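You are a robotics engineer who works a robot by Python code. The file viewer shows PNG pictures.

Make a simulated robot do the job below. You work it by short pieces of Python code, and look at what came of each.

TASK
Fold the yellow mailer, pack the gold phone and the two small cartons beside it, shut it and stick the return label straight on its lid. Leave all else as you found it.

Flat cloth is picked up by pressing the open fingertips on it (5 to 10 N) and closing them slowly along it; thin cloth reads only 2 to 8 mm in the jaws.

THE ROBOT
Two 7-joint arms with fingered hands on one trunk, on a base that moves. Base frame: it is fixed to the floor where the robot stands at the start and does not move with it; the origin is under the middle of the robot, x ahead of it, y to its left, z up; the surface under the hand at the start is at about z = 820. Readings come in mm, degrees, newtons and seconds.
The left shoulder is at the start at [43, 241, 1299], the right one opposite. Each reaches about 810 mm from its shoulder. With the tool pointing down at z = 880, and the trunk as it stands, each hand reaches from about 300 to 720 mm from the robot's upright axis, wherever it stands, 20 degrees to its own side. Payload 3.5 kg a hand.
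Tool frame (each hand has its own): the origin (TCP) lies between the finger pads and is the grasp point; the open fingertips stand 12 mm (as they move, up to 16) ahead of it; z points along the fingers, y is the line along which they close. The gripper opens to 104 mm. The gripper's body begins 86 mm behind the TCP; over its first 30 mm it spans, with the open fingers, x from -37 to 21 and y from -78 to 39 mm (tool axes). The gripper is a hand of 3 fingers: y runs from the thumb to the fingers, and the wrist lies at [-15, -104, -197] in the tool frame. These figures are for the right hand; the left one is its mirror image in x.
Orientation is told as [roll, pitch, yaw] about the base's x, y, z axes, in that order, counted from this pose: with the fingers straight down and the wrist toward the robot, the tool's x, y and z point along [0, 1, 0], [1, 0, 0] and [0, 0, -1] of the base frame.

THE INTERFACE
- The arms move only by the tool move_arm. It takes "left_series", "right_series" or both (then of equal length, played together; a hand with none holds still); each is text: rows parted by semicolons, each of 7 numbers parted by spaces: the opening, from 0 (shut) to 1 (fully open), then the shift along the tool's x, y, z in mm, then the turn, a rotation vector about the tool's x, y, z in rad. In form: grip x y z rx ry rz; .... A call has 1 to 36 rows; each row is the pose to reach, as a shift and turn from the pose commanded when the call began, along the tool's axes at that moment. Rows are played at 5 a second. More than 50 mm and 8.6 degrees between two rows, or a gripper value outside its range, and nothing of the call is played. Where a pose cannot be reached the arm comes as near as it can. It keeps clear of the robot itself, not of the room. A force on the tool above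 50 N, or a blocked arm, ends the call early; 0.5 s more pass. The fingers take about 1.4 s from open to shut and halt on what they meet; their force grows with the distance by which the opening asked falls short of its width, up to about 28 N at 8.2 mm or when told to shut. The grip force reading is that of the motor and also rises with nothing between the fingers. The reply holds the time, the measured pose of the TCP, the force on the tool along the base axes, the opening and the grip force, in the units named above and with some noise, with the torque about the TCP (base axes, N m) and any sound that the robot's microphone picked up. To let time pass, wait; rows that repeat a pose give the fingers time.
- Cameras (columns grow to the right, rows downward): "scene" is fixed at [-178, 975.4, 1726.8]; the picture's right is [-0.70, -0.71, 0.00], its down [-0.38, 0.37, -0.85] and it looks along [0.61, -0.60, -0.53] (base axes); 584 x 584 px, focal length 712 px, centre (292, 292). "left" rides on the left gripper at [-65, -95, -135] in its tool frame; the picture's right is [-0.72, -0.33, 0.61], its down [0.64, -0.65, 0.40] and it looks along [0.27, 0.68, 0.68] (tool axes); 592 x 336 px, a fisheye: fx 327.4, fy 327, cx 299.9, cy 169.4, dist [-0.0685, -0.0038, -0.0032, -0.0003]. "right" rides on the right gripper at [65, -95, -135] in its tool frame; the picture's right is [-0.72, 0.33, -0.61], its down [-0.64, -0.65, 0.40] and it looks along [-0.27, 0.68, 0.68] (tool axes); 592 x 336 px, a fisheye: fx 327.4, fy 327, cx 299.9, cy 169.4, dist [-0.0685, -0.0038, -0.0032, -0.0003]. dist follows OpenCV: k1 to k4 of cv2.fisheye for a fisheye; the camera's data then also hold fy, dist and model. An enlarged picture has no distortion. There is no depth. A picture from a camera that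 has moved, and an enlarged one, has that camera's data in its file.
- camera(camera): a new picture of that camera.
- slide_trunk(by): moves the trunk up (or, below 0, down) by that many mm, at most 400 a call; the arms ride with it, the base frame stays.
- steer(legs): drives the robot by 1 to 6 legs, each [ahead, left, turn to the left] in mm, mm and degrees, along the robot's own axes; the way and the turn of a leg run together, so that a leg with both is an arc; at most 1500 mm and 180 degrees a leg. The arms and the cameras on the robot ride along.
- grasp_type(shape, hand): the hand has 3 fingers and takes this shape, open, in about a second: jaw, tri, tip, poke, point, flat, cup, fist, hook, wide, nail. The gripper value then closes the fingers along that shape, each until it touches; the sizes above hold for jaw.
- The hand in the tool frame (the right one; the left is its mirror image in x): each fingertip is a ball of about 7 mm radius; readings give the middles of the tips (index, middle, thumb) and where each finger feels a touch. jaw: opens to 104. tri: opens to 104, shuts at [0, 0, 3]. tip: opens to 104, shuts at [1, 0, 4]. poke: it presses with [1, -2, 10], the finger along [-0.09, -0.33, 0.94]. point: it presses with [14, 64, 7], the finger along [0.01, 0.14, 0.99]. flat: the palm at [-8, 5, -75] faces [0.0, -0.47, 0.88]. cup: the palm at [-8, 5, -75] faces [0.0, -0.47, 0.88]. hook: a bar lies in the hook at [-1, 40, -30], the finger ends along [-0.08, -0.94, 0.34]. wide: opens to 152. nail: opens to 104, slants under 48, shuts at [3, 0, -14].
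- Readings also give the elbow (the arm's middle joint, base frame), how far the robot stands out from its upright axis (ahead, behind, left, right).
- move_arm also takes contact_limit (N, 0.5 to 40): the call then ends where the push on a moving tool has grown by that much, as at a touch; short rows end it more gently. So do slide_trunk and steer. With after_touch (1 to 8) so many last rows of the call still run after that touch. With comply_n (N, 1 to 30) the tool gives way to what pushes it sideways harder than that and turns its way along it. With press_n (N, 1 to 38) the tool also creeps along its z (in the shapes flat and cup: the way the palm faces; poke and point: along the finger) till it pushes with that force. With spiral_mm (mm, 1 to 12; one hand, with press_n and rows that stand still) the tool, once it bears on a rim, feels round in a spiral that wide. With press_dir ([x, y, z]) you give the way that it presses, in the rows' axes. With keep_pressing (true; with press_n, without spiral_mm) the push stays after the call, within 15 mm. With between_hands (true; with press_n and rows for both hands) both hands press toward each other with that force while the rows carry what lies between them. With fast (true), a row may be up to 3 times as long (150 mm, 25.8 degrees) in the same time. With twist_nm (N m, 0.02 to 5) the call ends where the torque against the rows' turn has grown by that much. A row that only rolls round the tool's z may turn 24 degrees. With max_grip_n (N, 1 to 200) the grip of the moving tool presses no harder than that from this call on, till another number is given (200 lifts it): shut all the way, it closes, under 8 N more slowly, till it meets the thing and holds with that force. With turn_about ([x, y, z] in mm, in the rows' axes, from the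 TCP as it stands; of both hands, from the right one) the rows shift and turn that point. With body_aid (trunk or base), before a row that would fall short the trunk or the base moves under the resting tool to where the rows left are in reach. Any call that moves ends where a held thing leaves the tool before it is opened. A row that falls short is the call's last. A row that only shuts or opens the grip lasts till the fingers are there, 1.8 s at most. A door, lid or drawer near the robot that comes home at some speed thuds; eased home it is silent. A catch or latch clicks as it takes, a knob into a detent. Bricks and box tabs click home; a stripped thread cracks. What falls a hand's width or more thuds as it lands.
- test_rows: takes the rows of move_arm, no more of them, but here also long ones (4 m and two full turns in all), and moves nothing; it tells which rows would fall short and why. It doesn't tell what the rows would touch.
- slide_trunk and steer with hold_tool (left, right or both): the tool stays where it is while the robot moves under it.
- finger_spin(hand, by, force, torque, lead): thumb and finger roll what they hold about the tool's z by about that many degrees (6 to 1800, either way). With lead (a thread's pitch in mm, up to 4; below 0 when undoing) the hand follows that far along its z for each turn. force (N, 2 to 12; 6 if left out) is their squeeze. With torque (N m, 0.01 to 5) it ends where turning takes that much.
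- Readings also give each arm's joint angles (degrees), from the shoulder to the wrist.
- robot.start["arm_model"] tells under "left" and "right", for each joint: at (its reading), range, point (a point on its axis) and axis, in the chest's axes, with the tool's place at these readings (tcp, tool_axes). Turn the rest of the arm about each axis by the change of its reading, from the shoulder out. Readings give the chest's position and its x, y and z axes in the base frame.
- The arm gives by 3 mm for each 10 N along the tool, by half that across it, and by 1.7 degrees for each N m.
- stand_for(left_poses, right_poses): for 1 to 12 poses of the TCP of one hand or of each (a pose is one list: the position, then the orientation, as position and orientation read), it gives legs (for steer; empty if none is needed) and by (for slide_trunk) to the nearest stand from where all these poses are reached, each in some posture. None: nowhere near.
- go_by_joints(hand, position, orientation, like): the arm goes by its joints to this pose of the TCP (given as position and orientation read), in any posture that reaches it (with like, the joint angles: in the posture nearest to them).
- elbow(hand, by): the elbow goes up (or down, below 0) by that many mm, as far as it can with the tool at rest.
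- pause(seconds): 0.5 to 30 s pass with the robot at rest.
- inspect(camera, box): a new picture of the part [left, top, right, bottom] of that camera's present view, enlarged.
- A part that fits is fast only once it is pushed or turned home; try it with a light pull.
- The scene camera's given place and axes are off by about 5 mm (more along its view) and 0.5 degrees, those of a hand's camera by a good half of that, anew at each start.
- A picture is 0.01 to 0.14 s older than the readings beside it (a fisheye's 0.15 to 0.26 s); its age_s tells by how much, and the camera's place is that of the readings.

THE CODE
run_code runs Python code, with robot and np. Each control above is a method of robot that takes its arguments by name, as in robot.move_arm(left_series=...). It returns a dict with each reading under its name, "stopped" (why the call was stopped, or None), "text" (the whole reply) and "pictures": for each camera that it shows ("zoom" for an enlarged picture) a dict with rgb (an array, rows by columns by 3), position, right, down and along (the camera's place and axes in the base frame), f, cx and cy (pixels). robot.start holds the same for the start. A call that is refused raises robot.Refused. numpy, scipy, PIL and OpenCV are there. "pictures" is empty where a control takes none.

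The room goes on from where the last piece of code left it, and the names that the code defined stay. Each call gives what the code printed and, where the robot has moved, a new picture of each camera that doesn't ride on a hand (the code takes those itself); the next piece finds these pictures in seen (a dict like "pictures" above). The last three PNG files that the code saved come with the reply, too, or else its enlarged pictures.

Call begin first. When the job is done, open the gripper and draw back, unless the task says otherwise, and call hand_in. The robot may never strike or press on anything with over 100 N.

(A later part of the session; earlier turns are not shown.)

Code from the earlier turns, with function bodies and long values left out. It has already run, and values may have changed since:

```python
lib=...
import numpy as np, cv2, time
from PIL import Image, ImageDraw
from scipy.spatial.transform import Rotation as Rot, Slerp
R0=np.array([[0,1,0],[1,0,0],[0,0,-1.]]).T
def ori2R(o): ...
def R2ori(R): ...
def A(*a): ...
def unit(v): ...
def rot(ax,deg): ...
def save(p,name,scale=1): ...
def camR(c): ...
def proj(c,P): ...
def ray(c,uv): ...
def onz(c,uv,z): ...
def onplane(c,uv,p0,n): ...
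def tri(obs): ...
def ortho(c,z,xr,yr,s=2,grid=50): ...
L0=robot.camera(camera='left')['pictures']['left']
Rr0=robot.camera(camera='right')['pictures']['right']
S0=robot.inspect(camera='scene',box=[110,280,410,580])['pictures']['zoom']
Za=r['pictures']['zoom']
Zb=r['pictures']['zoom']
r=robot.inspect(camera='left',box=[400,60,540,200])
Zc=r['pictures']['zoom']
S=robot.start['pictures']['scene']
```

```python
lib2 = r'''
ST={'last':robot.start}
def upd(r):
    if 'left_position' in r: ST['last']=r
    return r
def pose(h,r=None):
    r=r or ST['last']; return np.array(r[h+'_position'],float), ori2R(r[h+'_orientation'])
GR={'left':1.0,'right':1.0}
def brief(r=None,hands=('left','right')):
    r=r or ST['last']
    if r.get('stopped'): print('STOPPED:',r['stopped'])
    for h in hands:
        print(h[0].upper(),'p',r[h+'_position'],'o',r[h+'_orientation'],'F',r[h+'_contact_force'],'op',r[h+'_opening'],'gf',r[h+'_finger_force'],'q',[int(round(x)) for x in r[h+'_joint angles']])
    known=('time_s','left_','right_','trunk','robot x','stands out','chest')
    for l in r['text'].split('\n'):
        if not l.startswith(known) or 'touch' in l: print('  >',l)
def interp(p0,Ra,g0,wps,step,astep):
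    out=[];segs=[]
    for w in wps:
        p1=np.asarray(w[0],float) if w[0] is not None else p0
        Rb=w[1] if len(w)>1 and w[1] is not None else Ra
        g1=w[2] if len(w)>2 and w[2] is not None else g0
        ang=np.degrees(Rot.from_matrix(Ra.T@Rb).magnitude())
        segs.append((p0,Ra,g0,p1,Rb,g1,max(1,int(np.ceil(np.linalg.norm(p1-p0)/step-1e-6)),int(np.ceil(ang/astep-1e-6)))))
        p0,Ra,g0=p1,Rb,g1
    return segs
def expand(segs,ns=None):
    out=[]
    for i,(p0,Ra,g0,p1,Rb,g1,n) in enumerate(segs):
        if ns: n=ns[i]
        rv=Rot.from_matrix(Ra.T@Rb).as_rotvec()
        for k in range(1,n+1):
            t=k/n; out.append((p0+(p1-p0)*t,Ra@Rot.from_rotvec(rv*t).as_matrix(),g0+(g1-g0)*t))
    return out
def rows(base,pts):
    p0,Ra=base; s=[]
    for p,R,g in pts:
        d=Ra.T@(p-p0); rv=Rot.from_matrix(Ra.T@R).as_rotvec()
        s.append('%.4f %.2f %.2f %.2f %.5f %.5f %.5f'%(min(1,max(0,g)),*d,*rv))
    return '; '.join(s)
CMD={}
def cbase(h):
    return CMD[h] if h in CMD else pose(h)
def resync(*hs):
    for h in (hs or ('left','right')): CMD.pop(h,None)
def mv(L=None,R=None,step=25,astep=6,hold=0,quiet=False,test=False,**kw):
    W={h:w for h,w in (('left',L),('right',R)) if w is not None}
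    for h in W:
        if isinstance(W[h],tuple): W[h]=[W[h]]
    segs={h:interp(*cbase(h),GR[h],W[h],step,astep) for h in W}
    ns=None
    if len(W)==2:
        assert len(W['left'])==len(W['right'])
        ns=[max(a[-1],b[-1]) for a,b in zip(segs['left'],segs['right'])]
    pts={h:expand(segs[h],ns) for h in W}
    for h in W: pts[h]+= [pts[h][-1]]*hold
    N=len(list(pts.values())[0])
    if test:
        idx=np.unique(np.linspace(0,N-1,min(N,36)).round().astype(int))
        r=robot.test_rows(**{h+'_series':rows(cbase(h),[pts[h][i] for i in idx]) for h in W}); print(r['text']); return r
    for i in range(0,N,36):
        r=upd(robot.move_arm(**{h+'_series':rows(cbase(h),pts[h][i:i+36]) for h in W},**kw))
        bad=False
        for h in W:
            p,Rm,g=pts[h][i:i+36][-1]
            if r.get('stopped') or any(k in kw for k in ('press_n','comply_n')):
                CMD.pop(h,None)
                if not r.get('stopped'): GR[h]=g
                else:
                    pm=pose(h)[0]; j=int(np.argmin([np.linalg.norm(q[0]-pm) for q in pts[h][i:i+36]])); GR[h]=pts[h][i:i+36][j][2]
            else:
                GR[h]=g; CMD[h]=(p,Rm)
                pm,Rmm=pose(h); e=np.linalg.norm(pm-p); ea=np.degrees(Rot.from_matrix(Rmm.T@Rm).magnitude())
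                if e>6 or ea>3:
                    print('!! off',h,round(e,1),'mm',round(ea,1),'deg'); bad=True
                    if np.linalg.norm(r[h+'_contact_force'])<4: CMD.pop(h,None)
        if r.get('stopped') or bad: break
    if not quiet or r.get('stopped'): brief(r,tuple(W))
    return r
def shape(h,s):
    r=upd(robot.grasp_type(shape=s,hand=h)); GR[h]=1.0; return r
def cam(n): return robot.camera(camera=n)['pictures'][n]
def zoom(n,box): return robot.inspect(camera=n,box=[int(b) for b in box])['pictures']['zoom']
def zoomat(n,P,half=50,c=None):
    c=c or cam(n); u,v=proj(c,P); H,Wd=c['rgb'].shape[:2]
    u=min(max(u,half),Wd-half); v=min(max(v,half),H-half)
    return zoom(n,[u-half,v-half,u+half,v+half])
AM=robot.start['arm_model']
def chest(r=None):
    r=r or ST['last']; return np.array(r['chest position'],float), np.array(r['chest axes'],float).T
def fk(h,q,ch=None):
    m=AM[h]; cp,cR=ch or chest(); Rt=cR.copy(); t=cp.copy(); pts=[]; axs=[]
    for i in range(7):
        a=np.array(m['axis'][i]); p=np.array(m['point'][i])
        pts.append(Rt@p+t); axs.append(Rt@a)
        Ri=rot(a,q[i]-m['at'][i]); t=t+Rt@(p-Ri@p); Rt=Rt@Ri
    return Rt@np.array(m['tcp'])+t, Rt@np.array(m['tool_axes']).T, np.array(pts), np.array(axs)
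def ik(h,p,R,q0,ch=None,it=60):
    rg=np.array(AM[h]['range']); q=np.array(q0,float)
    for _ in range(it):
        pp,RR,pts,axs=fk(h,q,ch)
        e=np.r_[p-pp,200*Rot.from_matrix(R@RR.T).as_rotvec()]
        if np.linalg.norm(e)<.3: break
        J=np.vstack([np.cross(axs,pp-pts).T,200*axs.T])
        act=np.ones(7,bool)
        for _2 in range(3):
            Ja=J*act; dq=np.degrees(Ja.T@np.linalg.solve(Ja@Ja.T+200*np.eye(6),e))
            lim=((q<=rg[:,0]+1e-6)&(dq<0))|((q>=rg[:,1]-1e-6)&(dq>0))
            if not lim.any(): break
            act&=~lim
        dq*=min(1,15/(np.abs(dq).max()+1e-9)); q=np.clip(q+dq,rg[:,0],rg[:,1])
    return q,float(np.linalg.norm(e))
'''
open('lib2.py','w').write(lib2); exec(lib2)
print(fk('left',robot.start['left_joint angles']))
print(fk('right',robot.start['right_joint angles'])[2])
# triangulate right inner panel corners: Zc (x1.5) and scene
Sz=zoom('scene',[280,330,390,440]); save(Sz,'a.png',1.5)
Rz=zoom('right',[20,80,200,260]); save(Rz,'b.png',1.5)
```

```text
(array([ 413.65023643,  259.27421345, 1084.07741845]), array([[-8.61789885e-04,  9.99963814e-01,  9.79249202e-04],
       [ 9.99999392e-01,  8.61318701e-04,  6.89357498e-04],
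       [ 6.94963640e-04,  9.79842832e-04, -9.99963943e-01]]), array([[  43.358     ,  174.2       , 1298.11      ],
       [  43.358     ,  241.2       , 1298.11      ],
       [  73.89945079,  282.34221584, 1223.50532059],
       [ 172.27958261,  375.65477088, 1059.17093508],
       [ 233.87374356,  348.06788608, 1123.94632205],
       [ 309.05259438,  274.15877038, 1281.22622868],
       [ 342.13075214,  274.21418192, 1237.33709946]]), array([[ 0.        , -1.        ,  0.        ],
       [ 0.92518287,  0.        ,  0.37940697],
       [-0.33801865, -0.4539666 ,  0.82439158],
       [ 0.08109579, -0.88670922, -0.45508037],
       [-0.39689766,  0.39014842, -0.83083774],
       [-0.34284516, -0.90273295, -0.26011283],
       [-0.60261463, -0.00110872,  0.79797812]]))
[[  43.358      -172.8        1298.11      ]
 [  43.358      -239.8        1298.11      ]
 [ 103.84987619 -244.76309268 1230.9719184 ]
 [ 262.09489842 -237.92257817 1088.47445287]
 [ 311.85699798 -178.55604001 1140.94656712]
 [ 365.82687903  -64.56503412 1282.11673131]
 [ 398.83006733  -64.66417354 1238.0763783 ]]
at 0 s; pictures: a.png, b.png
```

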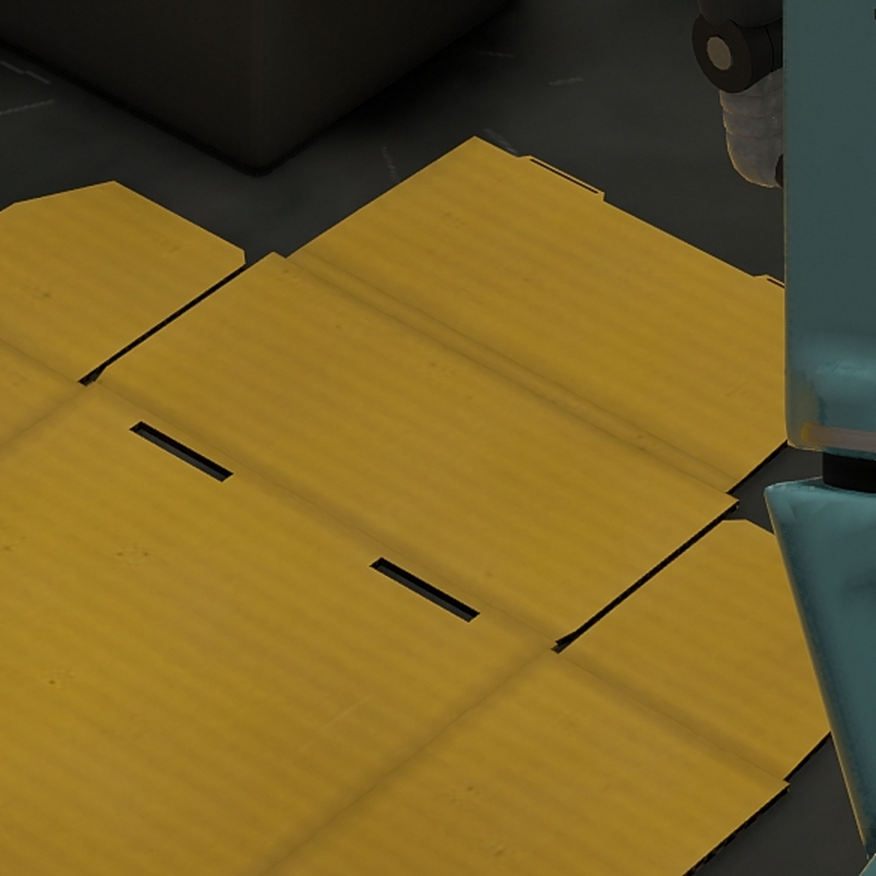

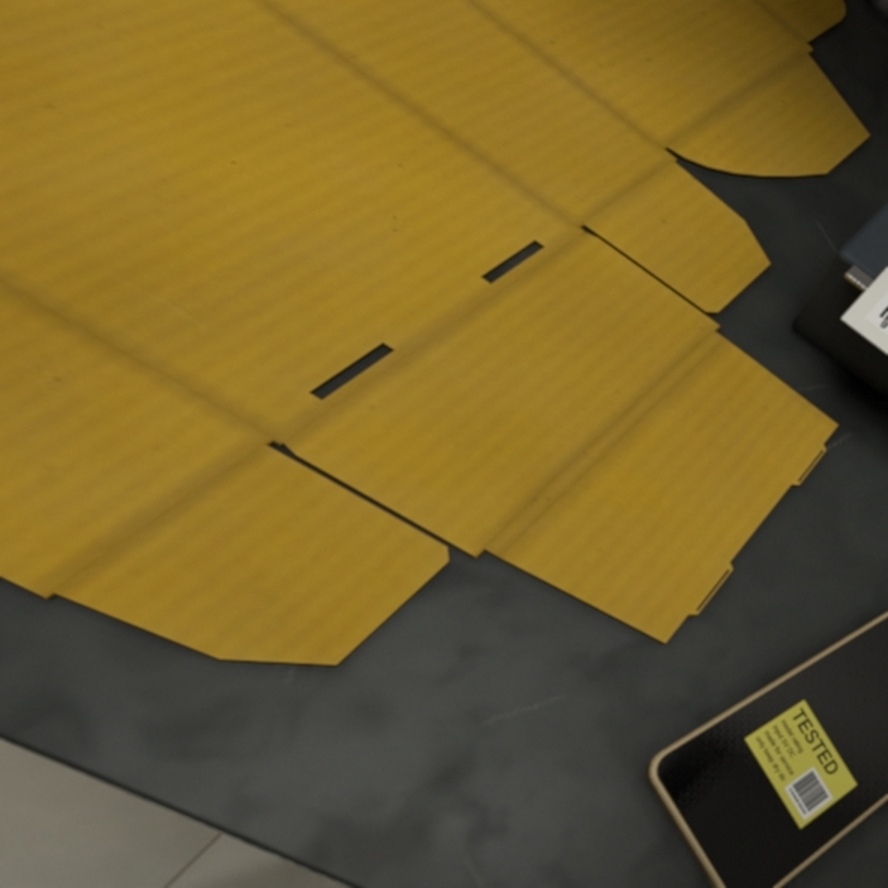

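```python
k=1.5
def T(*obs): 
    P,e=tri([(c,(np.array(uv)+.5)/k-.5) for c,uv in obs]); return P.round(1),e
print('inner far corner',T((Zc,(358,232)),(Rz,(838,426))), T((Zc,(358,232)),(Sz,(475,137))))
print('inner near corner',T((Zc,(753,416)),(Rz,(666,642))))
print('outer near corner',T((Zc,(539,621)),(Rz,(479,556))), T((Zc,(539,621)),(Sz,(738,501))))
print('outer far corner',T((Zc,(174,379)),(Rz,(719,324))), T((Zc,(174,379)),(Sz,(274,252))))
print('ear front corner',T((Zc,(703,753)),(Rz,(338,664))))
print('slot near',T((Zc,(263,748)),(Rz,(322,399))), T((Zc,(263,748)),(Sz,(479,613))))
print('slot far',T((Zc,(47,555)),(Rz,(543,246))), T((Zc,(47,555)),(Sz,(141,422))))
print('back ear',T((Zc,(72,330)),(Rz,(770,264))), T((Zc,(72,330)),(Sz,(115,181))))
```

```text
inner far corner (array([634.5,  20.2, 813.1]), [1.7, 1.7]) (array([650.2,  13. , 796.2]), [0.4, 0.4])
inner near corner (array([496. ,  12.1, 814.2]), [0.5, 0.5])
outer near corner (array([485.5,  87.5, 810. ]), [0.3, 0.3]) (array([491.4,  86.8, 803.3]), [3.0, 3.0])
outer far corner (array([636.8,  97.4, 814.1]), [1.0, 1.0]) (array([649.1,  94.3, 800.7]), [0.4, 0.4])
ear front corner (array([431.5,  90. , 812.6]), [0.1, 0.1])
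slot near (array([501.9, 167.3, 811.4]), [0.8, 0.8]) (array([507.1, 167.7, 806.4]), [2.0, 2.0])
slot far (array([612.5, 174. , 811.4]), [1.3, 1.3]) (array([619.2, 174.1, 805.3]), [0.6, 0.6])
back ear (array([690.9, 105.8, 811.4]), [2.1, 2.1]) (array([700.1, 104.4, 803.4]), [0.7, 0.7])
at 0 s; pictures: none, as the robot has not moved
```

```python
save(zoom('scene',[330,330,584,584]),'a.png',1.3)
def lookR(h,cpos,target,roll=0):
    # tool pose that puts the hand camera at cpos looking at target, nearest to the default pose
    sx=-1 if h=='left' else 1
    off=A(65*sx,-95,-135); al=unit([-0.27*sx,0.68,0.68])
    d=unit(np.asarray(target,float)-cpos); a0=R0@al
    ax=np.cross(a0,d); Rm=rot(ax,np.degrees(np.arccos(np.clip(a0@d,-1,1))))@R0
    Rm=rot(d,roll)@Rm
    return np.asarray(cpos,float)-Rm@off,Rm
p,Rm=lookR('left',A(300,380,1200),A(200,450,0)); print(p,R2ori(Rm))
mv(L=(p,Rm),test=True)
p,Rm=lookR('left',A(350,330,1150),A(420,420,0)); print(p,R2ori(Rm))
mv(L=(p,Rm),test=True)
```

```text
[ 254.93400314  404.14951034 1030.11516525] [-17.51767171  47.93703288  -3.50329897]
every row is in reach
left fingertips at the last pose, as now bent (base frame): [[292.0, 395.0, 985.0], [289.0, 411.0, 980.0], [214.0, 406.0, 1071.0]]
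[330.03134966 358.21962177 975.98877637] [-15.29916292  39.84957204  -3.16114439]
every row is in reach
left fingertips at the last pose, as now bent (base frame): [[373.0, 349.0, 937.0], [371.0, 365.0, 932.0], [283.0, 360.0, 1011.0]]
at 0 s; pictures: scene, a.png
```

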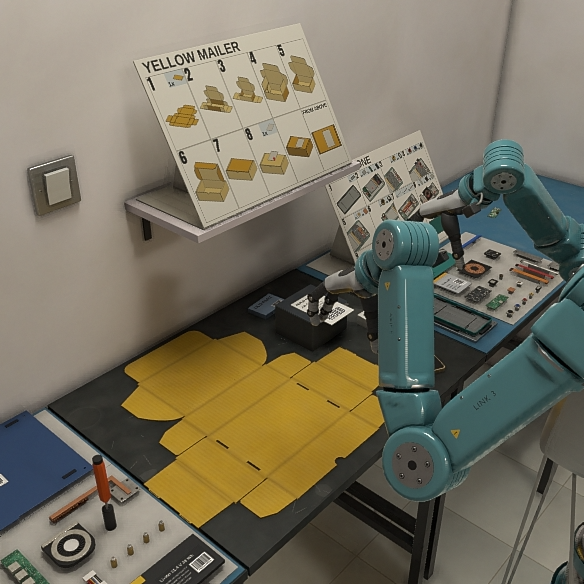

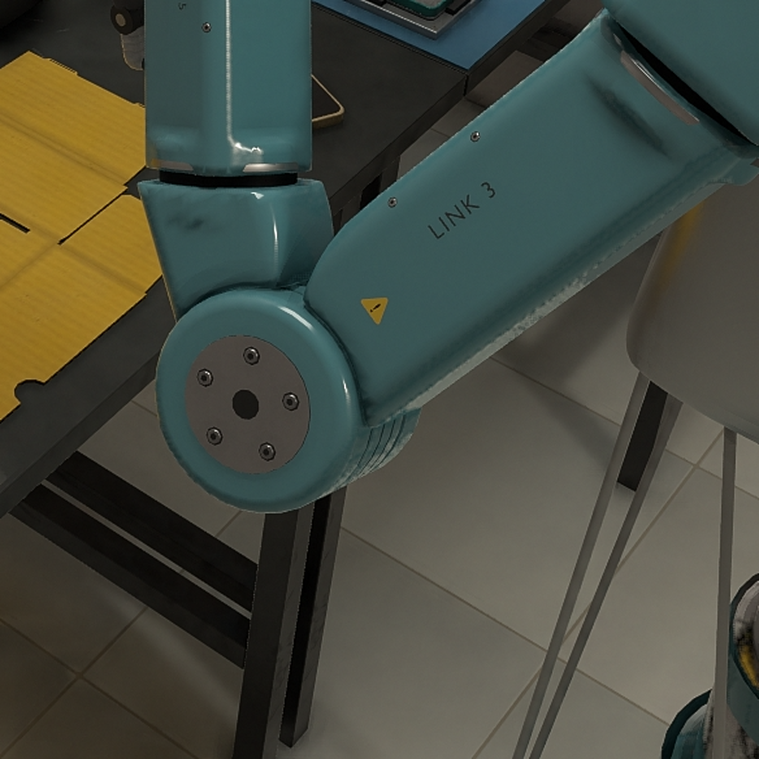

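```python
PICS=[('left',L0),('right',Rr0)]
p,Rm=lookR('left',A(330,330,1220),A(250,420,0))
r=mv(L=(p,Rm)); print(r['text'])
c=cam('left'); save(c,'a.png',2); PICS.append(('left',c))
```

```text
L p [287.1, 355.7, 1048.1] o [-16.1, 47.0, -2.2] F [-0.3, -0.9, 0.0] op 103.8 gf 0.0 q [17, 67, -7, 114, 88, -107, 39]
  > left joints allow a turn about the tool's z of: [100.0, -130.0]
time_s: 2.3
left_position: [287.1, 355.7, 1048.1]
left_orientation: [-16.1, 47.0, -2.2]
left_contact_force: [-0.3, -0.9, 0.0]
left_ft_torque: [0.02, -0.03, -0.03]
left_opening: 103.8
left_finger_force: 0.0
left_shape: jaw
left_fingertips: [[-5.2, 58.6, 3.3], [11.0, 58.8, 3.6], [-0.4, -58.9, 1.3]]
left_joint angles: [16.8, 67.0, -7.1, 114.4, 87.9, -107.3, 39.1]
left_elbow: [98.6, 518.8, 1190.0]
right_position: [470.3, -50.1, 1086.2]
right_orientation: [0.0, -0.1, 0.0]
right_contact_force: [0.1, -0.1, 0.6]
right_ft_torque: [-0.02, 0.02, 0.02]
right_opening: 103.4
right_finger_force: 0.1
right_shape: jaw
right_fingertips: [[5.6, 58.0, 3.4], [-11.4, 59.4, 3.9], [0.1, -59.4, 2.4]]
right_joint angles: [45.6, 3.1, -39.4, 113.3, 6.1, -115.0, 41.7]
right_elbow: [262.7, -236.9, 1088.9]
left joints allow a turn about the tool's z of: [100.0, -130.0]
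trunk travel left (down, up): [-394.0, 360.0]
robot x, y, heading: [0.5, 0.1, 0.2]
stands out: [546.0, 240.0, 590.0, 309.0]
chest position: [22.6, -0.3, 1300.2]
chest axes: [[0.9979, 0.0, -0.0642], [0.0, 1.0, 0.0], [0.0642, 0.0, 0.9979]]
at 2 s; pictures: scene, a.png
```

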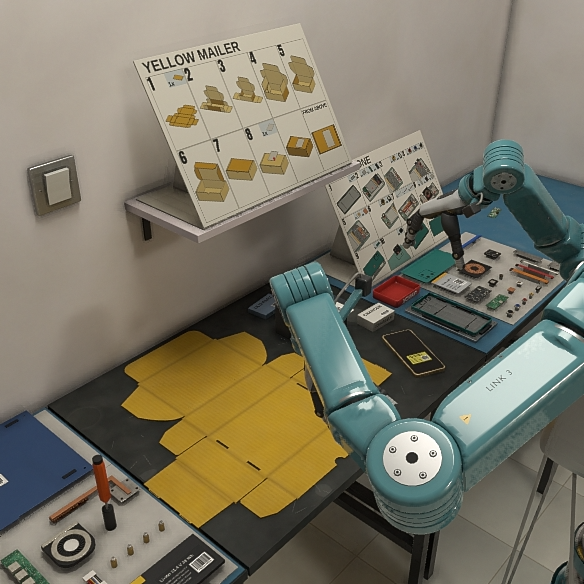

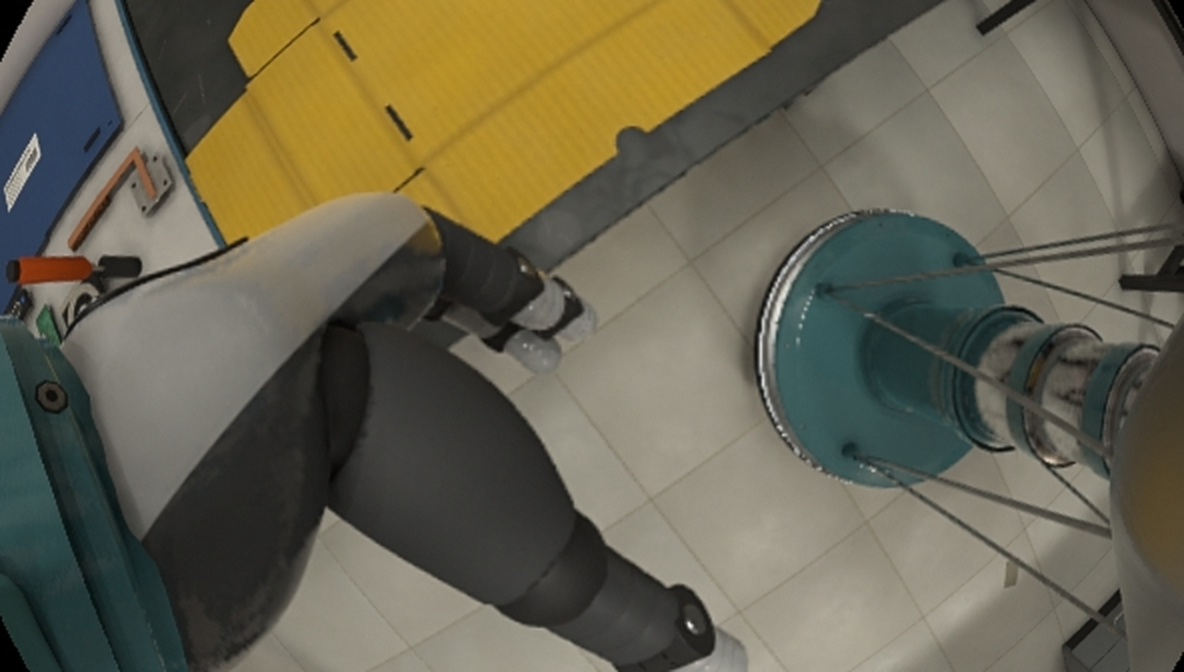

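```python
mv(L=(A(400,230,1060),ori2R([0,10,0])),R=(A(420,-150,1060),ori2R([0,10,0])))
r=upd(robot.steer(legs=[[0,255,3]])); resync(); print(r['text'])
```

```text
L p [400.3, 230.1, 1058.8] o [0.2, 10.0, 0.3] F [0.2, -0.9, -0.7] op 103.8 gf 0.0 q [42, 48, -36, 132, 47, -104, 54]
R p [418.2, -150.1, 1059.4] o [0.0, 10.4, 0.2] F [-0.4, 0.4, -0.3] op 103.4 gf 0.2 q [55, 36, -51, 125, 44, -107, 64]
  > left joints allow a turn about the tool's z of: [220.0, -110.0]
  > right joints allow a turn about the tool's z of: [130.0, -220.0]
time_s: 6.5
left_position: [380.9, 506.9, 1058.7]
left_orientation: [0.1, 10.1, 3.2]
left_contact_force: [1.1, -0.2, -0.3]
left_ft_torque: [0.01, 0.01, -0.01]
left_opening: 103.8
left_finger_force: 0.0
left_shape: jaw
left_fingertips: [[-5.2, 58.6, 3.3], [11.0, 58.8, 3.6], [-0.4, -58.9, 1.3]]
left_joint angles: [42.4, 48.4, -35.7, 131.7, 47.1, -103.9, 54.2]
left_elbow: [165.7, 720.9, 1149.7]
right_position: [419.5, 129.8, 1060.1]
right_orientation: [0.2, 10.4, 3.0]
right_contact_force: [0.1, 0.0, -0.5]
right_ft_torque: [0.03, 0.02, 0.0]
right_opening: 103.4
right_finger_force: 0.0
right_shape: jaw
right_fingertips: [[5.6, 58.0, 3.4], [-11.4, 59.4, 3.9], [0.1, -59.4, 2.4]]
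right_joint angles: [55.2, 35.9, -51.3, 125.3, 43.8, -107.3, 63.6]
right_elbow: [270.5, -127.7, 1155.9]
trunk travel left (down, up): [-395.0, 359.0]
robot x, y, heading: [-7.9, 258.8, 2.9]
stands out: [501.0, 240.0, 528.0, 473.0]
chest position: [16.4, 256.3, 1302.0]
chest axes: [[0.9966, 0.0523, -0.0642], [-0.0524, 0.9986, 0.0004], [0.0641, 0.003, 0.9979]]
at 7 s; pictures: scene
```

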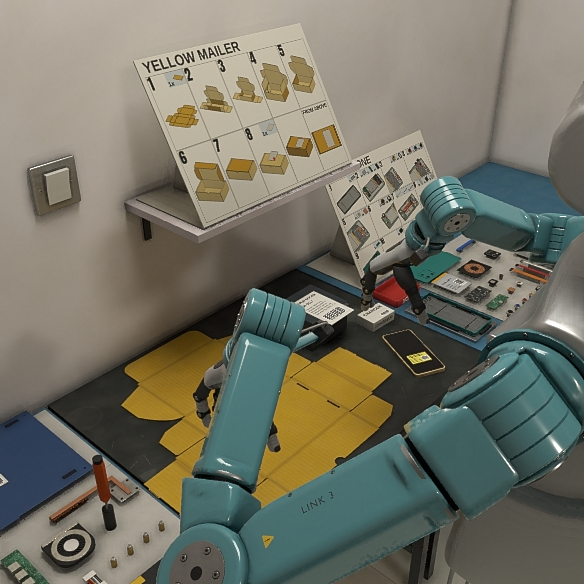

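```python
mv(L=(A(440,400,1040),ori2R([0,10,-35])),R=(A(440,100,1040),ori2R([0,10,35])))
cl=cam('left'); cr=cam('right'); PICS+= [('left',cl),('right',cr)]
save(np.vstack([cl['rgb'],cr['rgb']]),'a.png',1.5)
save(ortho(S0,810,(350,950),(-50,650),1.6),'b.png')
save(ortho(cl,812,(350,950),(-200,600),1.5),'c.png')
```

```text
L p [441.0, 401.0, 1040.0] o [0.0, 10.2, -35.0] F [-0.6, 0.4, -0.1] op 103.8 gf 0.1 q [53, 32, -47, 111, 52, -91, 19]
R p [440.8, 99.0, 1040.2] o [-0.1, 10.1, 35.2] F [0.2, 0.4, 0.7] op 103.4 gf 0.2 q [55, 47, -52, 118, 59, -84, 26]
  > left joints allow a turn about the tool's z of: [170.0, -170.0]
  > right joints allow a turn about the tool's z of: [160.0, -190.0]
at 8 s; pictures: scene, a.png, b.png, c.png
```

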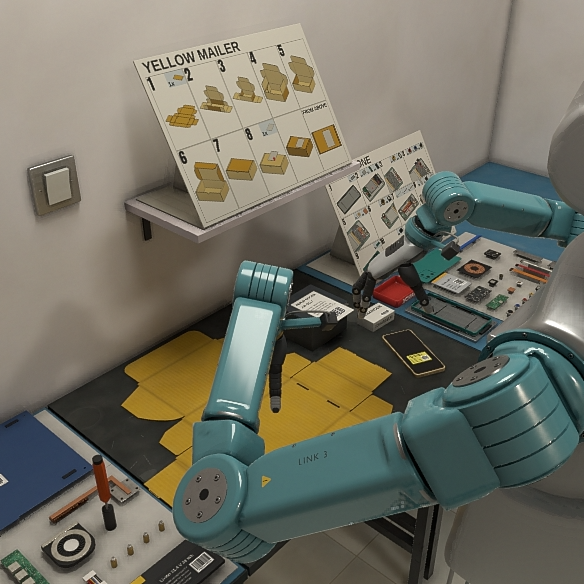

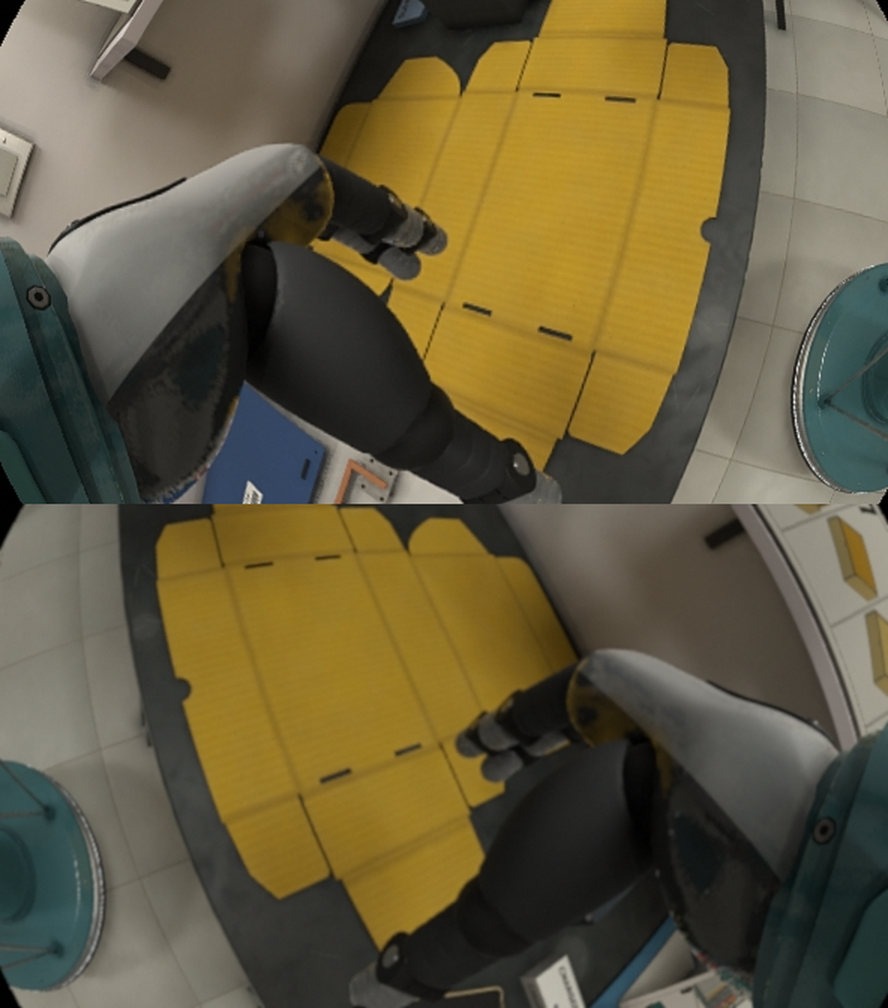

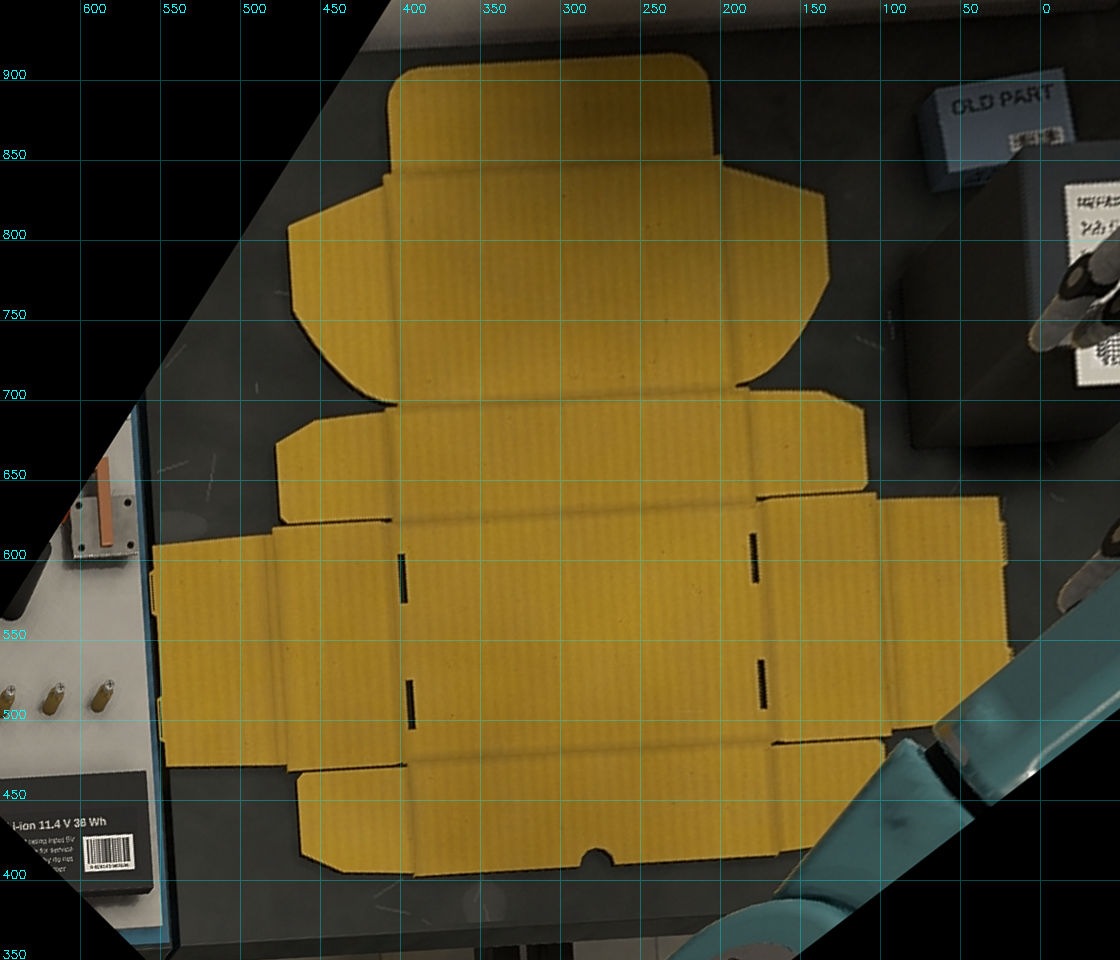

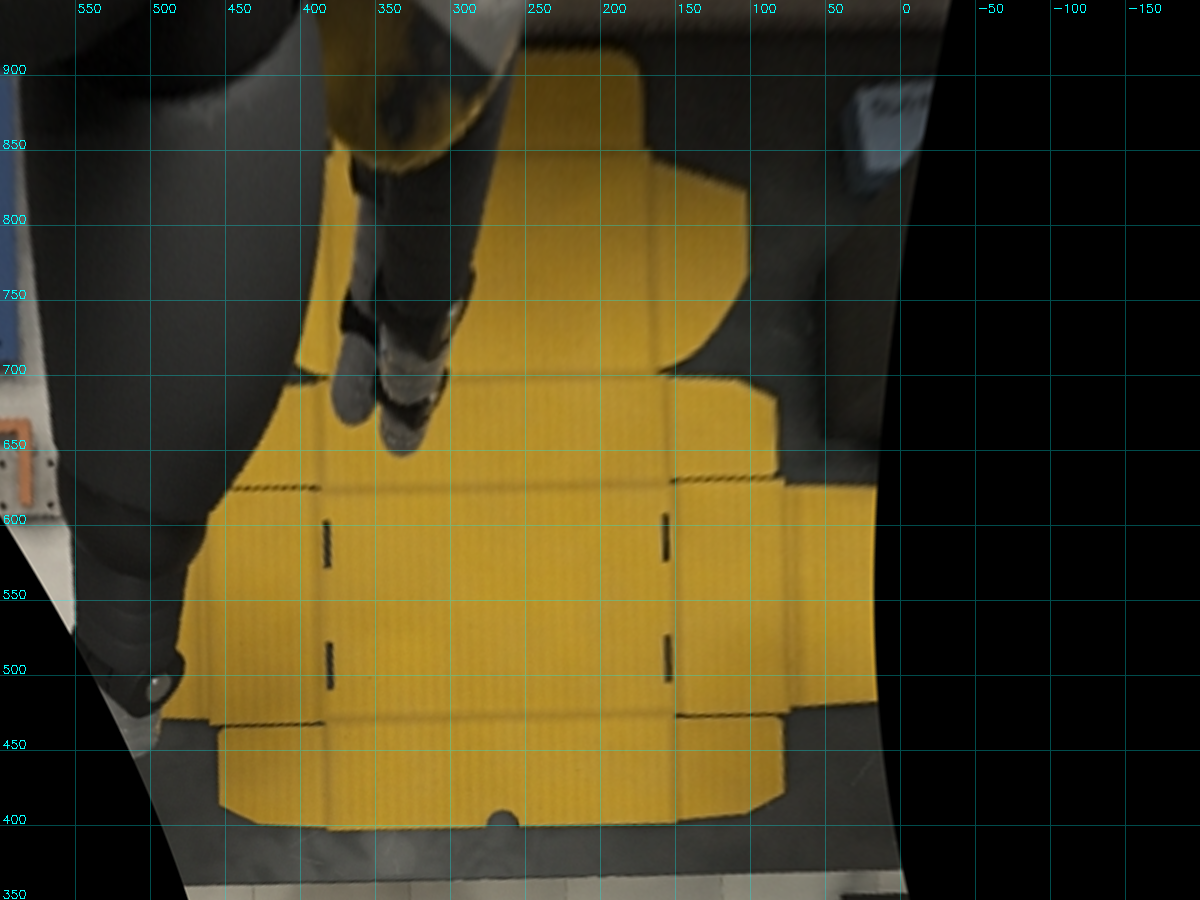

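```python
upd(robot.pause(seconds=1.0)); brief()
cl=cam('left'); cr=cam('right')
save(ortho(cl,820,(350,750),(0,600),1.6),'a.png')
save(ortho(cr,820,(350,750),(0,600),1.6),'b.png')
print({k:v for k,v in cl.items() if k!='rgb'})
print({k:v for k,v in cam('scene').items() if k!='rgb'})
print(ST['last']['text'])
```

```text
L p [440.0, 402.1, 1038.2] o [0.0, 10.2, -34.8] F [0.6, -0.5, -0.1] op 103.8 gf 0.0 q [53, 32, -47, 112, 52, -91, 20]
R p [440.7, 99.2, 1040.3] o [-0.2, 10.1, 35.0] F [-0.2, 0.3, 0.5] op 103.4 gf 0.1 q [55, 47, -52, 118, 58, -84, 26]
{'position': array([ 345.6,  387.9, 1190.4]), 'right': array([-0.7635, -0.344 , -0.5466]), 'down': array([-0.217 ,  0.9338, -0.2844]), 'along': array([ 0.6082, -0.0985, -0.7876]), 'f': 327.4, 'cx': 299.9, 'cy': 169.4, 'fy': 327.0, 'dist': array([-0.0685, -0.0038, -0.0032, -0.0003]), 'model': 'fisheye', 'age_s': 0.253}
{'position': array([-178. ,  975.4, 1726.8]), 'right': array([-0.7014, -0.7127,  0.    ]), 'down': array([-0.3766,  0.3706, -0.849 ]), 'along': array([ 0.6051, -0.5955, -0.5283]), 'f': 712.1, 'cx': 292.0, 'cy': 292.0, 'age_s': 0.096}
time_s: 9.3
left_position: [440.0, 402.1, 1038.2]
left_orientation: [0.0, 10.2, -34.8]
left_contact_force: [0.6, -0.5, -0.1]
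left_mean force: [0.16, -0.27, -0.05]
left_ft_torque: [-0.02, 0.0, 0.01]
left_opening: 103.8
left_finger_force: 0.0
left_shape: jaw
left_fingertips: [[-5.2, 58.6, 3.3], [11.0, 58.8, 3.6], [-0.4, -58.9, 1.3]]
left_joint angles: [53.0, 32.0, -47.1, 111.5, 52.4, -91.3, 19.5]
left_elbow: [231.3, 651.1, 1139.2]
right_position: [440.7, 99.2, 1040.3]
right_orientation: [-0.2, 10.1, 35.0]
right_contact_force: [-0.2, 0.3, 0.5]
right_mean force: [-0.23, -0.19, 0.32]
right_ft_torque: [0.01, 0.01, -0.02]
right_opening: 103.4
right_finger_force: 0.1
right_shape: jaw
right_fingertips: [[5.6, 58.0, 3.4], [-11.4, 59.4, 3.9], [0.1, -59.4, 2.4]]
right_joint angles: [55.4, 47.0, -52.1, 118.2, 58.5, -83.9, 26.0]
right_elbow: [246.1, -175.0, 1175.6]
trunk travel left (down, up): [-395.0, 359.0]
robot x, y, heading: [-7.9, 259.1, 2.9]
stands out: [530.0, 240.0, 456.0, 519.0]
chest position: [15.9, 258.6, 1300.2]
chest axes: [[0.9966, 0.0523, -0.0642], [-0.0524, 0.9986, 0.0], [0.0641, 0.0034, 0.9979]]
at 9 s; pictures: scene, a.png, b.png
```

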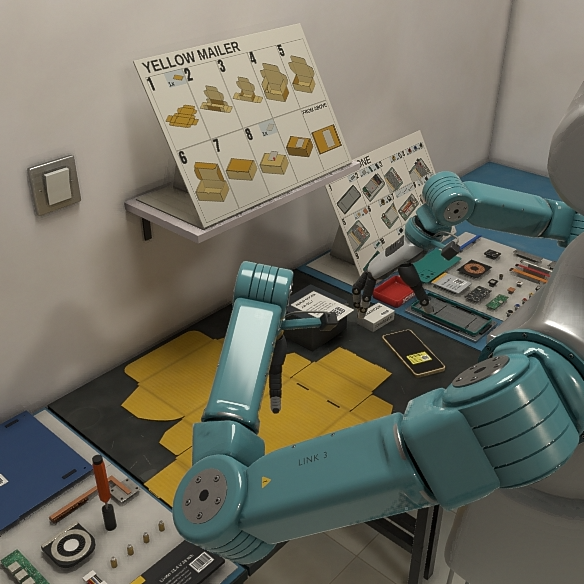

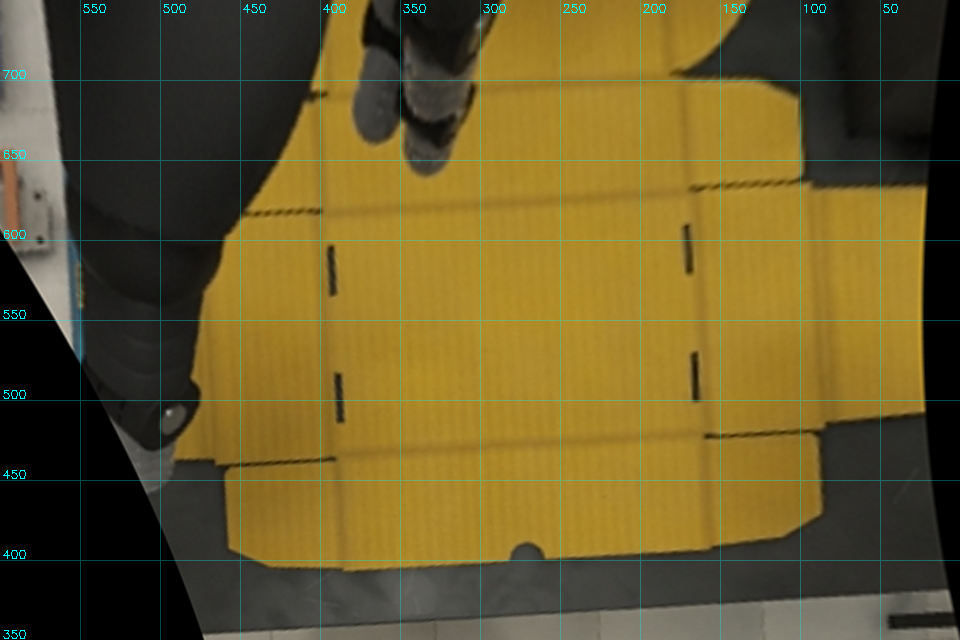

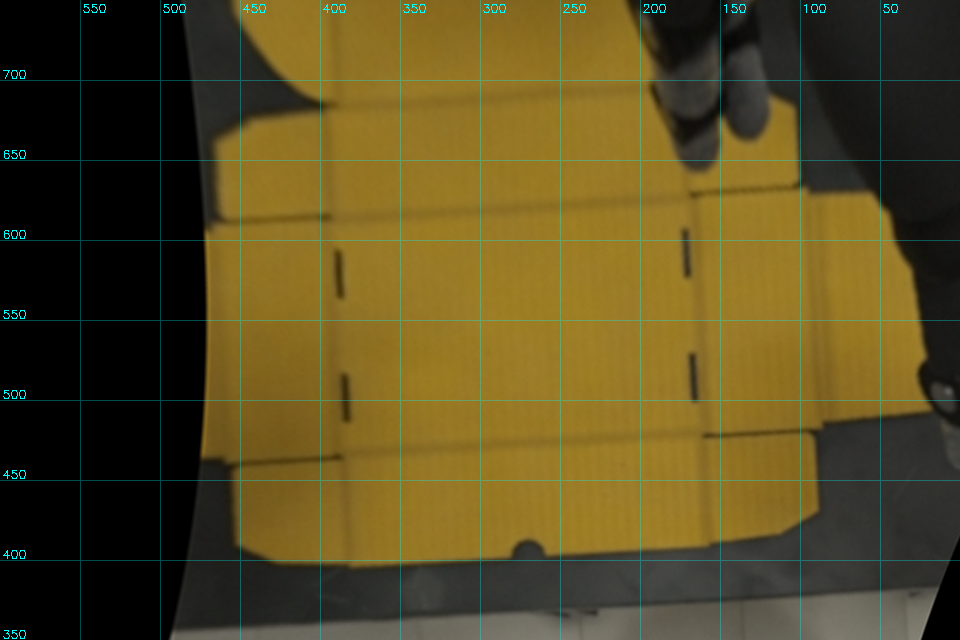

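```python
def yel(im):
    im=im.astype(np.float32); y=(im[...,0]-im[...,2])/(im[...,0]+im[...,2]+30); return np.clip(y/0.5,0,1)
def yel2(im):
    im=im.astype(np.float32); return (im[...,0]-im[...,2])
def px2w(u,v): return A(950-v/1.6,650-u/1.6,810)
FE=[px2w(*p) for p in [(402,578),(410,704),(754,558),(762,684),(597,853),(300,856),(153,546),(167,767),(999,497),(288,226),(825,196),(277,444),(864,409),(720,157),(388,176),(273,530),(876,495),(289,768),(394,72),(703,62)]]
s=4
def patch(c,P,z,half): return ortho(c,z,(P[0]-half,P[0]+half),(P[1]-half,P[1]+half),s,0)
REF=[yel2(patch(S0,P,810,18 if i<4 else 10)) for i,P in enumerate(FE)]
def feats(name,c=None,dozoom=True):
    c=c or cam(name); out={}
    for i,P in enumerate(FE):
        Q=P+A(-7,2,10); uv=proj(c,Q); H,W=c['rgb'].shape[:2]
        if not(12<uv[0]<W-12 and 12<uv[1]<H-12): continue
        half=(18 if i<4 else 10)+14
        def find(cc):
            im=yel2(patch(cc,Q,820,half)); m=cv2.matchTemplate(im,REF[i],cv2.TM_CCOEFF_NORMED); _,mx,_,(a,b)=cv2.minMaxLoc(m)
            if not(0<a<m.shape[1]-1 and 0<b<m.shape[0]-1): return 0,None
            da=.5*(m[b,a-1]-m[b,a+1])/(m[b,a-1]-2*m[b,a]+m[b,a+1]); db=.5*(m[b-1,a]-m[b+1,a])/(m[b-1,a]-2*m[b,a]+m[b+1,a])
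            return mx,A(Q[0]+14-(b+db)/s,Q[1]+14-(a+da)/s,820)
        mx,Pw=find(c)
        if mx>(0.8 if i<4 else 0.96): out[i]=unit(Pw-c['position'])
    return dict(name=name,pos=np.array(c['position']),R=camR(c),f=out,c=c)
OBS=[feats('scene',S0),feats('left',L0),feats('right',Rr0),feats('left',cl),feats('right',cr)]
def view(Lp,Rp):
    mv(L=Lp,R=Rp,quiet=True,step=40,astep=8); upd(robot.pause(seconds=0.8))
    for n in ('left','right'): OBS.append(feats(n))
view((A(470,420,940),ori2R([0,15,-30])),(A(470,130,940),ori2R([0,15,30])))
view((A(520,400,960),ori2R([0,25,0])),(A(520,150,960),ori2R([0,25,0])))
view((A(500,440,980),ori2R([-10,0,-60])),(A(500,110,980),ori2R([10,0,60])))
view((A(430,400,920),ori2R([0,-10,-10])),(A(430,150,920),ori2R([0,-10,10])))
for o in OBS: print(o['name'],o['pos'],list(o['f']))
brief()
```

```text
scene [-178.   975.4 1726.8] [0, 1, 2, 3, 4, 5, 6, 7, 8, 9, 10, 11, 12, 13, 14, 15, 16, 17, 18, 19]
left [ 319.4  193.7 1219.2] [0, 2, 3, 4, 8, 10, 12, 13, 16, 19]
right [ 375.    13.2 1219. ] [0, 2, 3, 8, 10, 12, 13, 16, 19]
left [ 345.6  387.9 1190.4] [0, 1, 2, 3, 4, 5, 10, 12, 13, 16, 17, 19]
right [ 345.6  110.6 1189.2] [0, 1, 2, 3, 4, 10, 12, 16]
left [ 388.4  394.4 1095.8] [1, 4, 5, 13, 17, 19]
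right [ 388.   155.  1095.3] [3, 4, 12, 19]
left [ 491.6  335.  1123.2] [0, 1, 2, 3, 4, 9, 14, 18]
right [ 490.4  212.5 1122.7] [0, 1, 2, 3, 4, 10, 12]
left [ 420.2  501.8 1124.7] [0, 1, 2, 3, 4, 5, 9, 11, 12, 16, 17]
right [ 417.9   45.5 1123.6] [0, 1, 2, 3, 4, 10]
left [ 304.2  358.1 1037. ] [0, 1, 2, 3, 4, 11, 14]
right [ 304.5  190.3 1034.5] [0, 1, 2, 3, 4, 10, 13, 16]
L p [431.0, 401.2, 921.9] o [-0.1, -10.0, -9.8] F [0.2, -0.3, -0.2] op 103.8 gf 0.1 q [16, 27, -39, 119, 3, -70, 36]
R p [430.2, 148.5, 920.3] o [0.0, -10.1, 10.2] F [-0.6, -0.2, 0.1] op 103.5 gf 0.0 q [18, 32, -47, 122, -1, -73, 50]
at 19 s; pictures: scene
```

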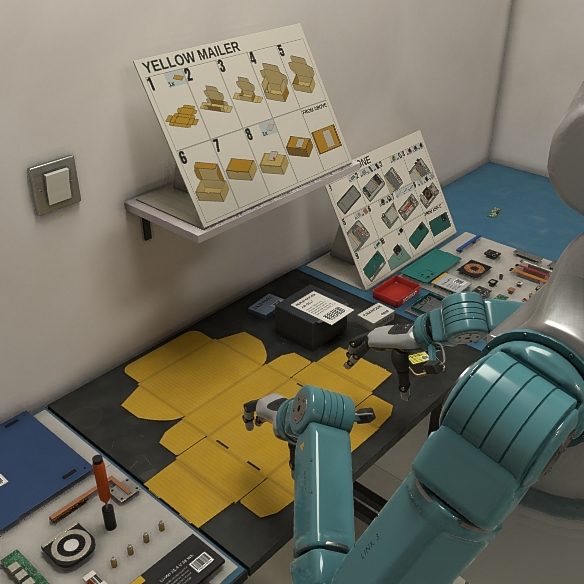

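```python
from scipy.optimize import least_squares
names=['scene','left','right']; NF=len(FE)
def unpack(x): 
    return {n:x[6*i:6*i+6] for i,n in enumerate(names)}, x[18:18+3*NF].reshape(-1,3), x[18+3*NF:].reshape(-1,6)
def res(x):
    C,P,V=unpack(x); out=[]
    for j,o in enumerate(OBS):
        c=C[o['name']]+V[j]; pos=o['pos']+o['R'].T@c[:3]; dR=Rot.from_rotvec(np.radians(c[3:])).as_matrix()
        for i,d in o['f'].items():
            dc=o['R']@d; dw=o['R'].T@dR@dc
            e=np.cross(dw,unit(P[i]-pos))*(1500 if o['name']=='scene' else 600); out+=list(e)
        out+=list(V[j]/(A(.5,.5,.5,.08,.08,.08) if o['name']!='scene' else .001))
    for n in names: out+=list(C[n]/(A(5,5,8,.5,.5,.5) if n=='scene' else A(3,3,3,.3,.3,.3)))
    out+=list((P[:,2]-P[:4,2].mean())/3)
    return np.array(out)
x0=np.r_[np.zeros(18),np.array([P+A(-7,2,10) for P in FE]).ravel(),np.zeros(6*len(OBS))]
sol=least_squares(res,x0,loss='soft_l1'); C,PF,V=unpack(sol.x)
print({n:C[n].round(2) for n in C}); print(PF.round(1)); print(V.round(2)); print(np.sqrt(np.mean(sol.fun**2)))
```

```text
{'scene': array([ 6.35, -1.08,  0.49,  0.26,  0.17, -0.06]), 'left': array([ 0.04, -1.32,  3.12, -0.07,  0.3 ,  0.01]), 'right': array([-1.06,  1.21, -3.99,  0.26,  0.27,  0.16])}
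[[578.9 392.1 821.9]
 [500.9 387.6 822. ]
 [591.5 173.3 822.2]
 [513.3 168.5 822.3]
 [408.4 271.6 822.4]
 [406.4 456.  821.8]
 [598.5 547.  822.1]
 [461.5 538.6 822.1]
 [629.4  21.2 822.9]
 [797.9 462.3 821.8]
 [816.8 128.1 822. ]
 [662.6 469.8 821.8]
 [684.6 105.5 822.9]
 [842.1 193.  821.4]
 [829.3 399.7 821.4]
 [608.6 472.5 822.1]
 [631.4  96.8 821.8]
 [461.2 462.5 821.6]
 [893.5 396.2 821.9]
 [900.4 203.8 822.2]]
[[ 0.   -0.    0.    0.    0.   -0.  ]
 [ 0.26 -0.13 -0.21  0.05  0.09  0.  ]
 [ 0.19 -0.25  0.02  0.07  0.04  0.03]
 [-0.44  0.06  0.61 -0.09 -0.08 -0.03]
 [-0.18 -0.33  0.15  0.18 -0.03 -0.07]
 [-0.02  0.12 -0.19  0.    0.01  0.04]
 [ 0.11  0.22  0.11 -0.06  0.01  0.03]
 [-0.15  0.32  0.31 -0.04 -0.05  0.02]
 [-0.24  0.07 -0.14 -0.01 -0.04  0.01]
 [ 0.11  0.08 -0.06 -0.    0.02 -0.01]
 [ 0.07  0.1   0.03 -0.02  0.03 -0.  ]
 [ 0.16 -0.86 -0.17  0.06  0.03 -0.02]
 [-0.    0.17 -0.28 -0.04  0.01  0.  ]]
1.1256169164476675
at 19 s; pictures: none, as the robot has not moved
```

```python
lib3=r'''
CAL={'scene':A(6.35,-1.08,0.49,0.26,0.17,-0.06),'left':A(0.04,-1.32,3.12,-0.07,0.3,0.01),'right':A(-1.06,1.21,-3.99,0.26,0.27,0.16)}
def fix(n,c):
    c=dict(c); k=CAL[n]; Rm=camR(c); c['position']=np.array(c['position'])+Rm.T@k[:3]
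    Rn=(Rm.T@Rot.from_rotvec(np.radians(k[3:])).as_matrix()).T
    c['right'],c['down'],c['along']=Rn; return c
def cam(n): return fix(n,robot.camera(camera=n)['pictures'][n])
def zoom(n,box): return fix(n,robot.inspect(camera=n,box=[int(b) for b in box])['pictures']['zoom'])
BX={'c':A(546.2,280.4,820),'yaw':3.3}
def BR(): return rot([0,0,1],BX['yaw'])
def B(u,v=None,w=None):
    p=A(u,v,w) if v is not None else np.asarray(u,float)
    return BX['c']+p@BR().T
def toB(p): return (np.asarray(p,float)-BX['c'])@BR()
def BO(r,p,y): return BR()@ori2R([r,p,y])
def orthoB(c,w,ur,vr,s=2,grid=20):
    c=dict(c); Rm=camR(c)@BR(); c['right'],c['down'],c['along']=Rm; c['position']=toB(c['position'])
    return ortho(c,w,ur,vr,s,grid)
def wait(t=0.6): return upd(robot.pause(seconds=t))
'''
open('lib3.py','w').write(lib3); exec(lib3)
S0c=fix('scene',S0)
save(orthoB(S0c,2,(-170,110),(-20,290),4),'a.png')
save(orthoB(S0c,2,(100,380),(-200,200),3),'b.png')
print(toB(PF).round(1))
```

```text
[[  39.1  109.7    1.9]
 [ -39.1  109.6    2. ]
 [  39.1 -109.6    2.2]
 [ -39.3 -109.8    2.3]
 [-138.1   -0.8    2.4]
 [-129.5  183.4    1.8]
 [  67.6  263.1    2.1]
 [ -69.7  262.7    2.1]
 [  68.2 -263.6    2.9]
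 [ 261.7  167.1    1.8]
 [ 261.4 -167.6    2. ]
 [ 127.1  182.4    1.8]
 [ 128.1 -182.5    2.9]
 [ 290.4 -104.3    1.4]
 [ 289.5  102.8    1.4]
 [  73.4  188.2    2.1]
 [  74.5 -188.2    1.8]
 [ -74.4  186.7    1.6]
 [ 353.4   95.6    1.9]
 [ 349.2  -96.9    2.2]]
at 19 s; pictures: a.png, b.png
```

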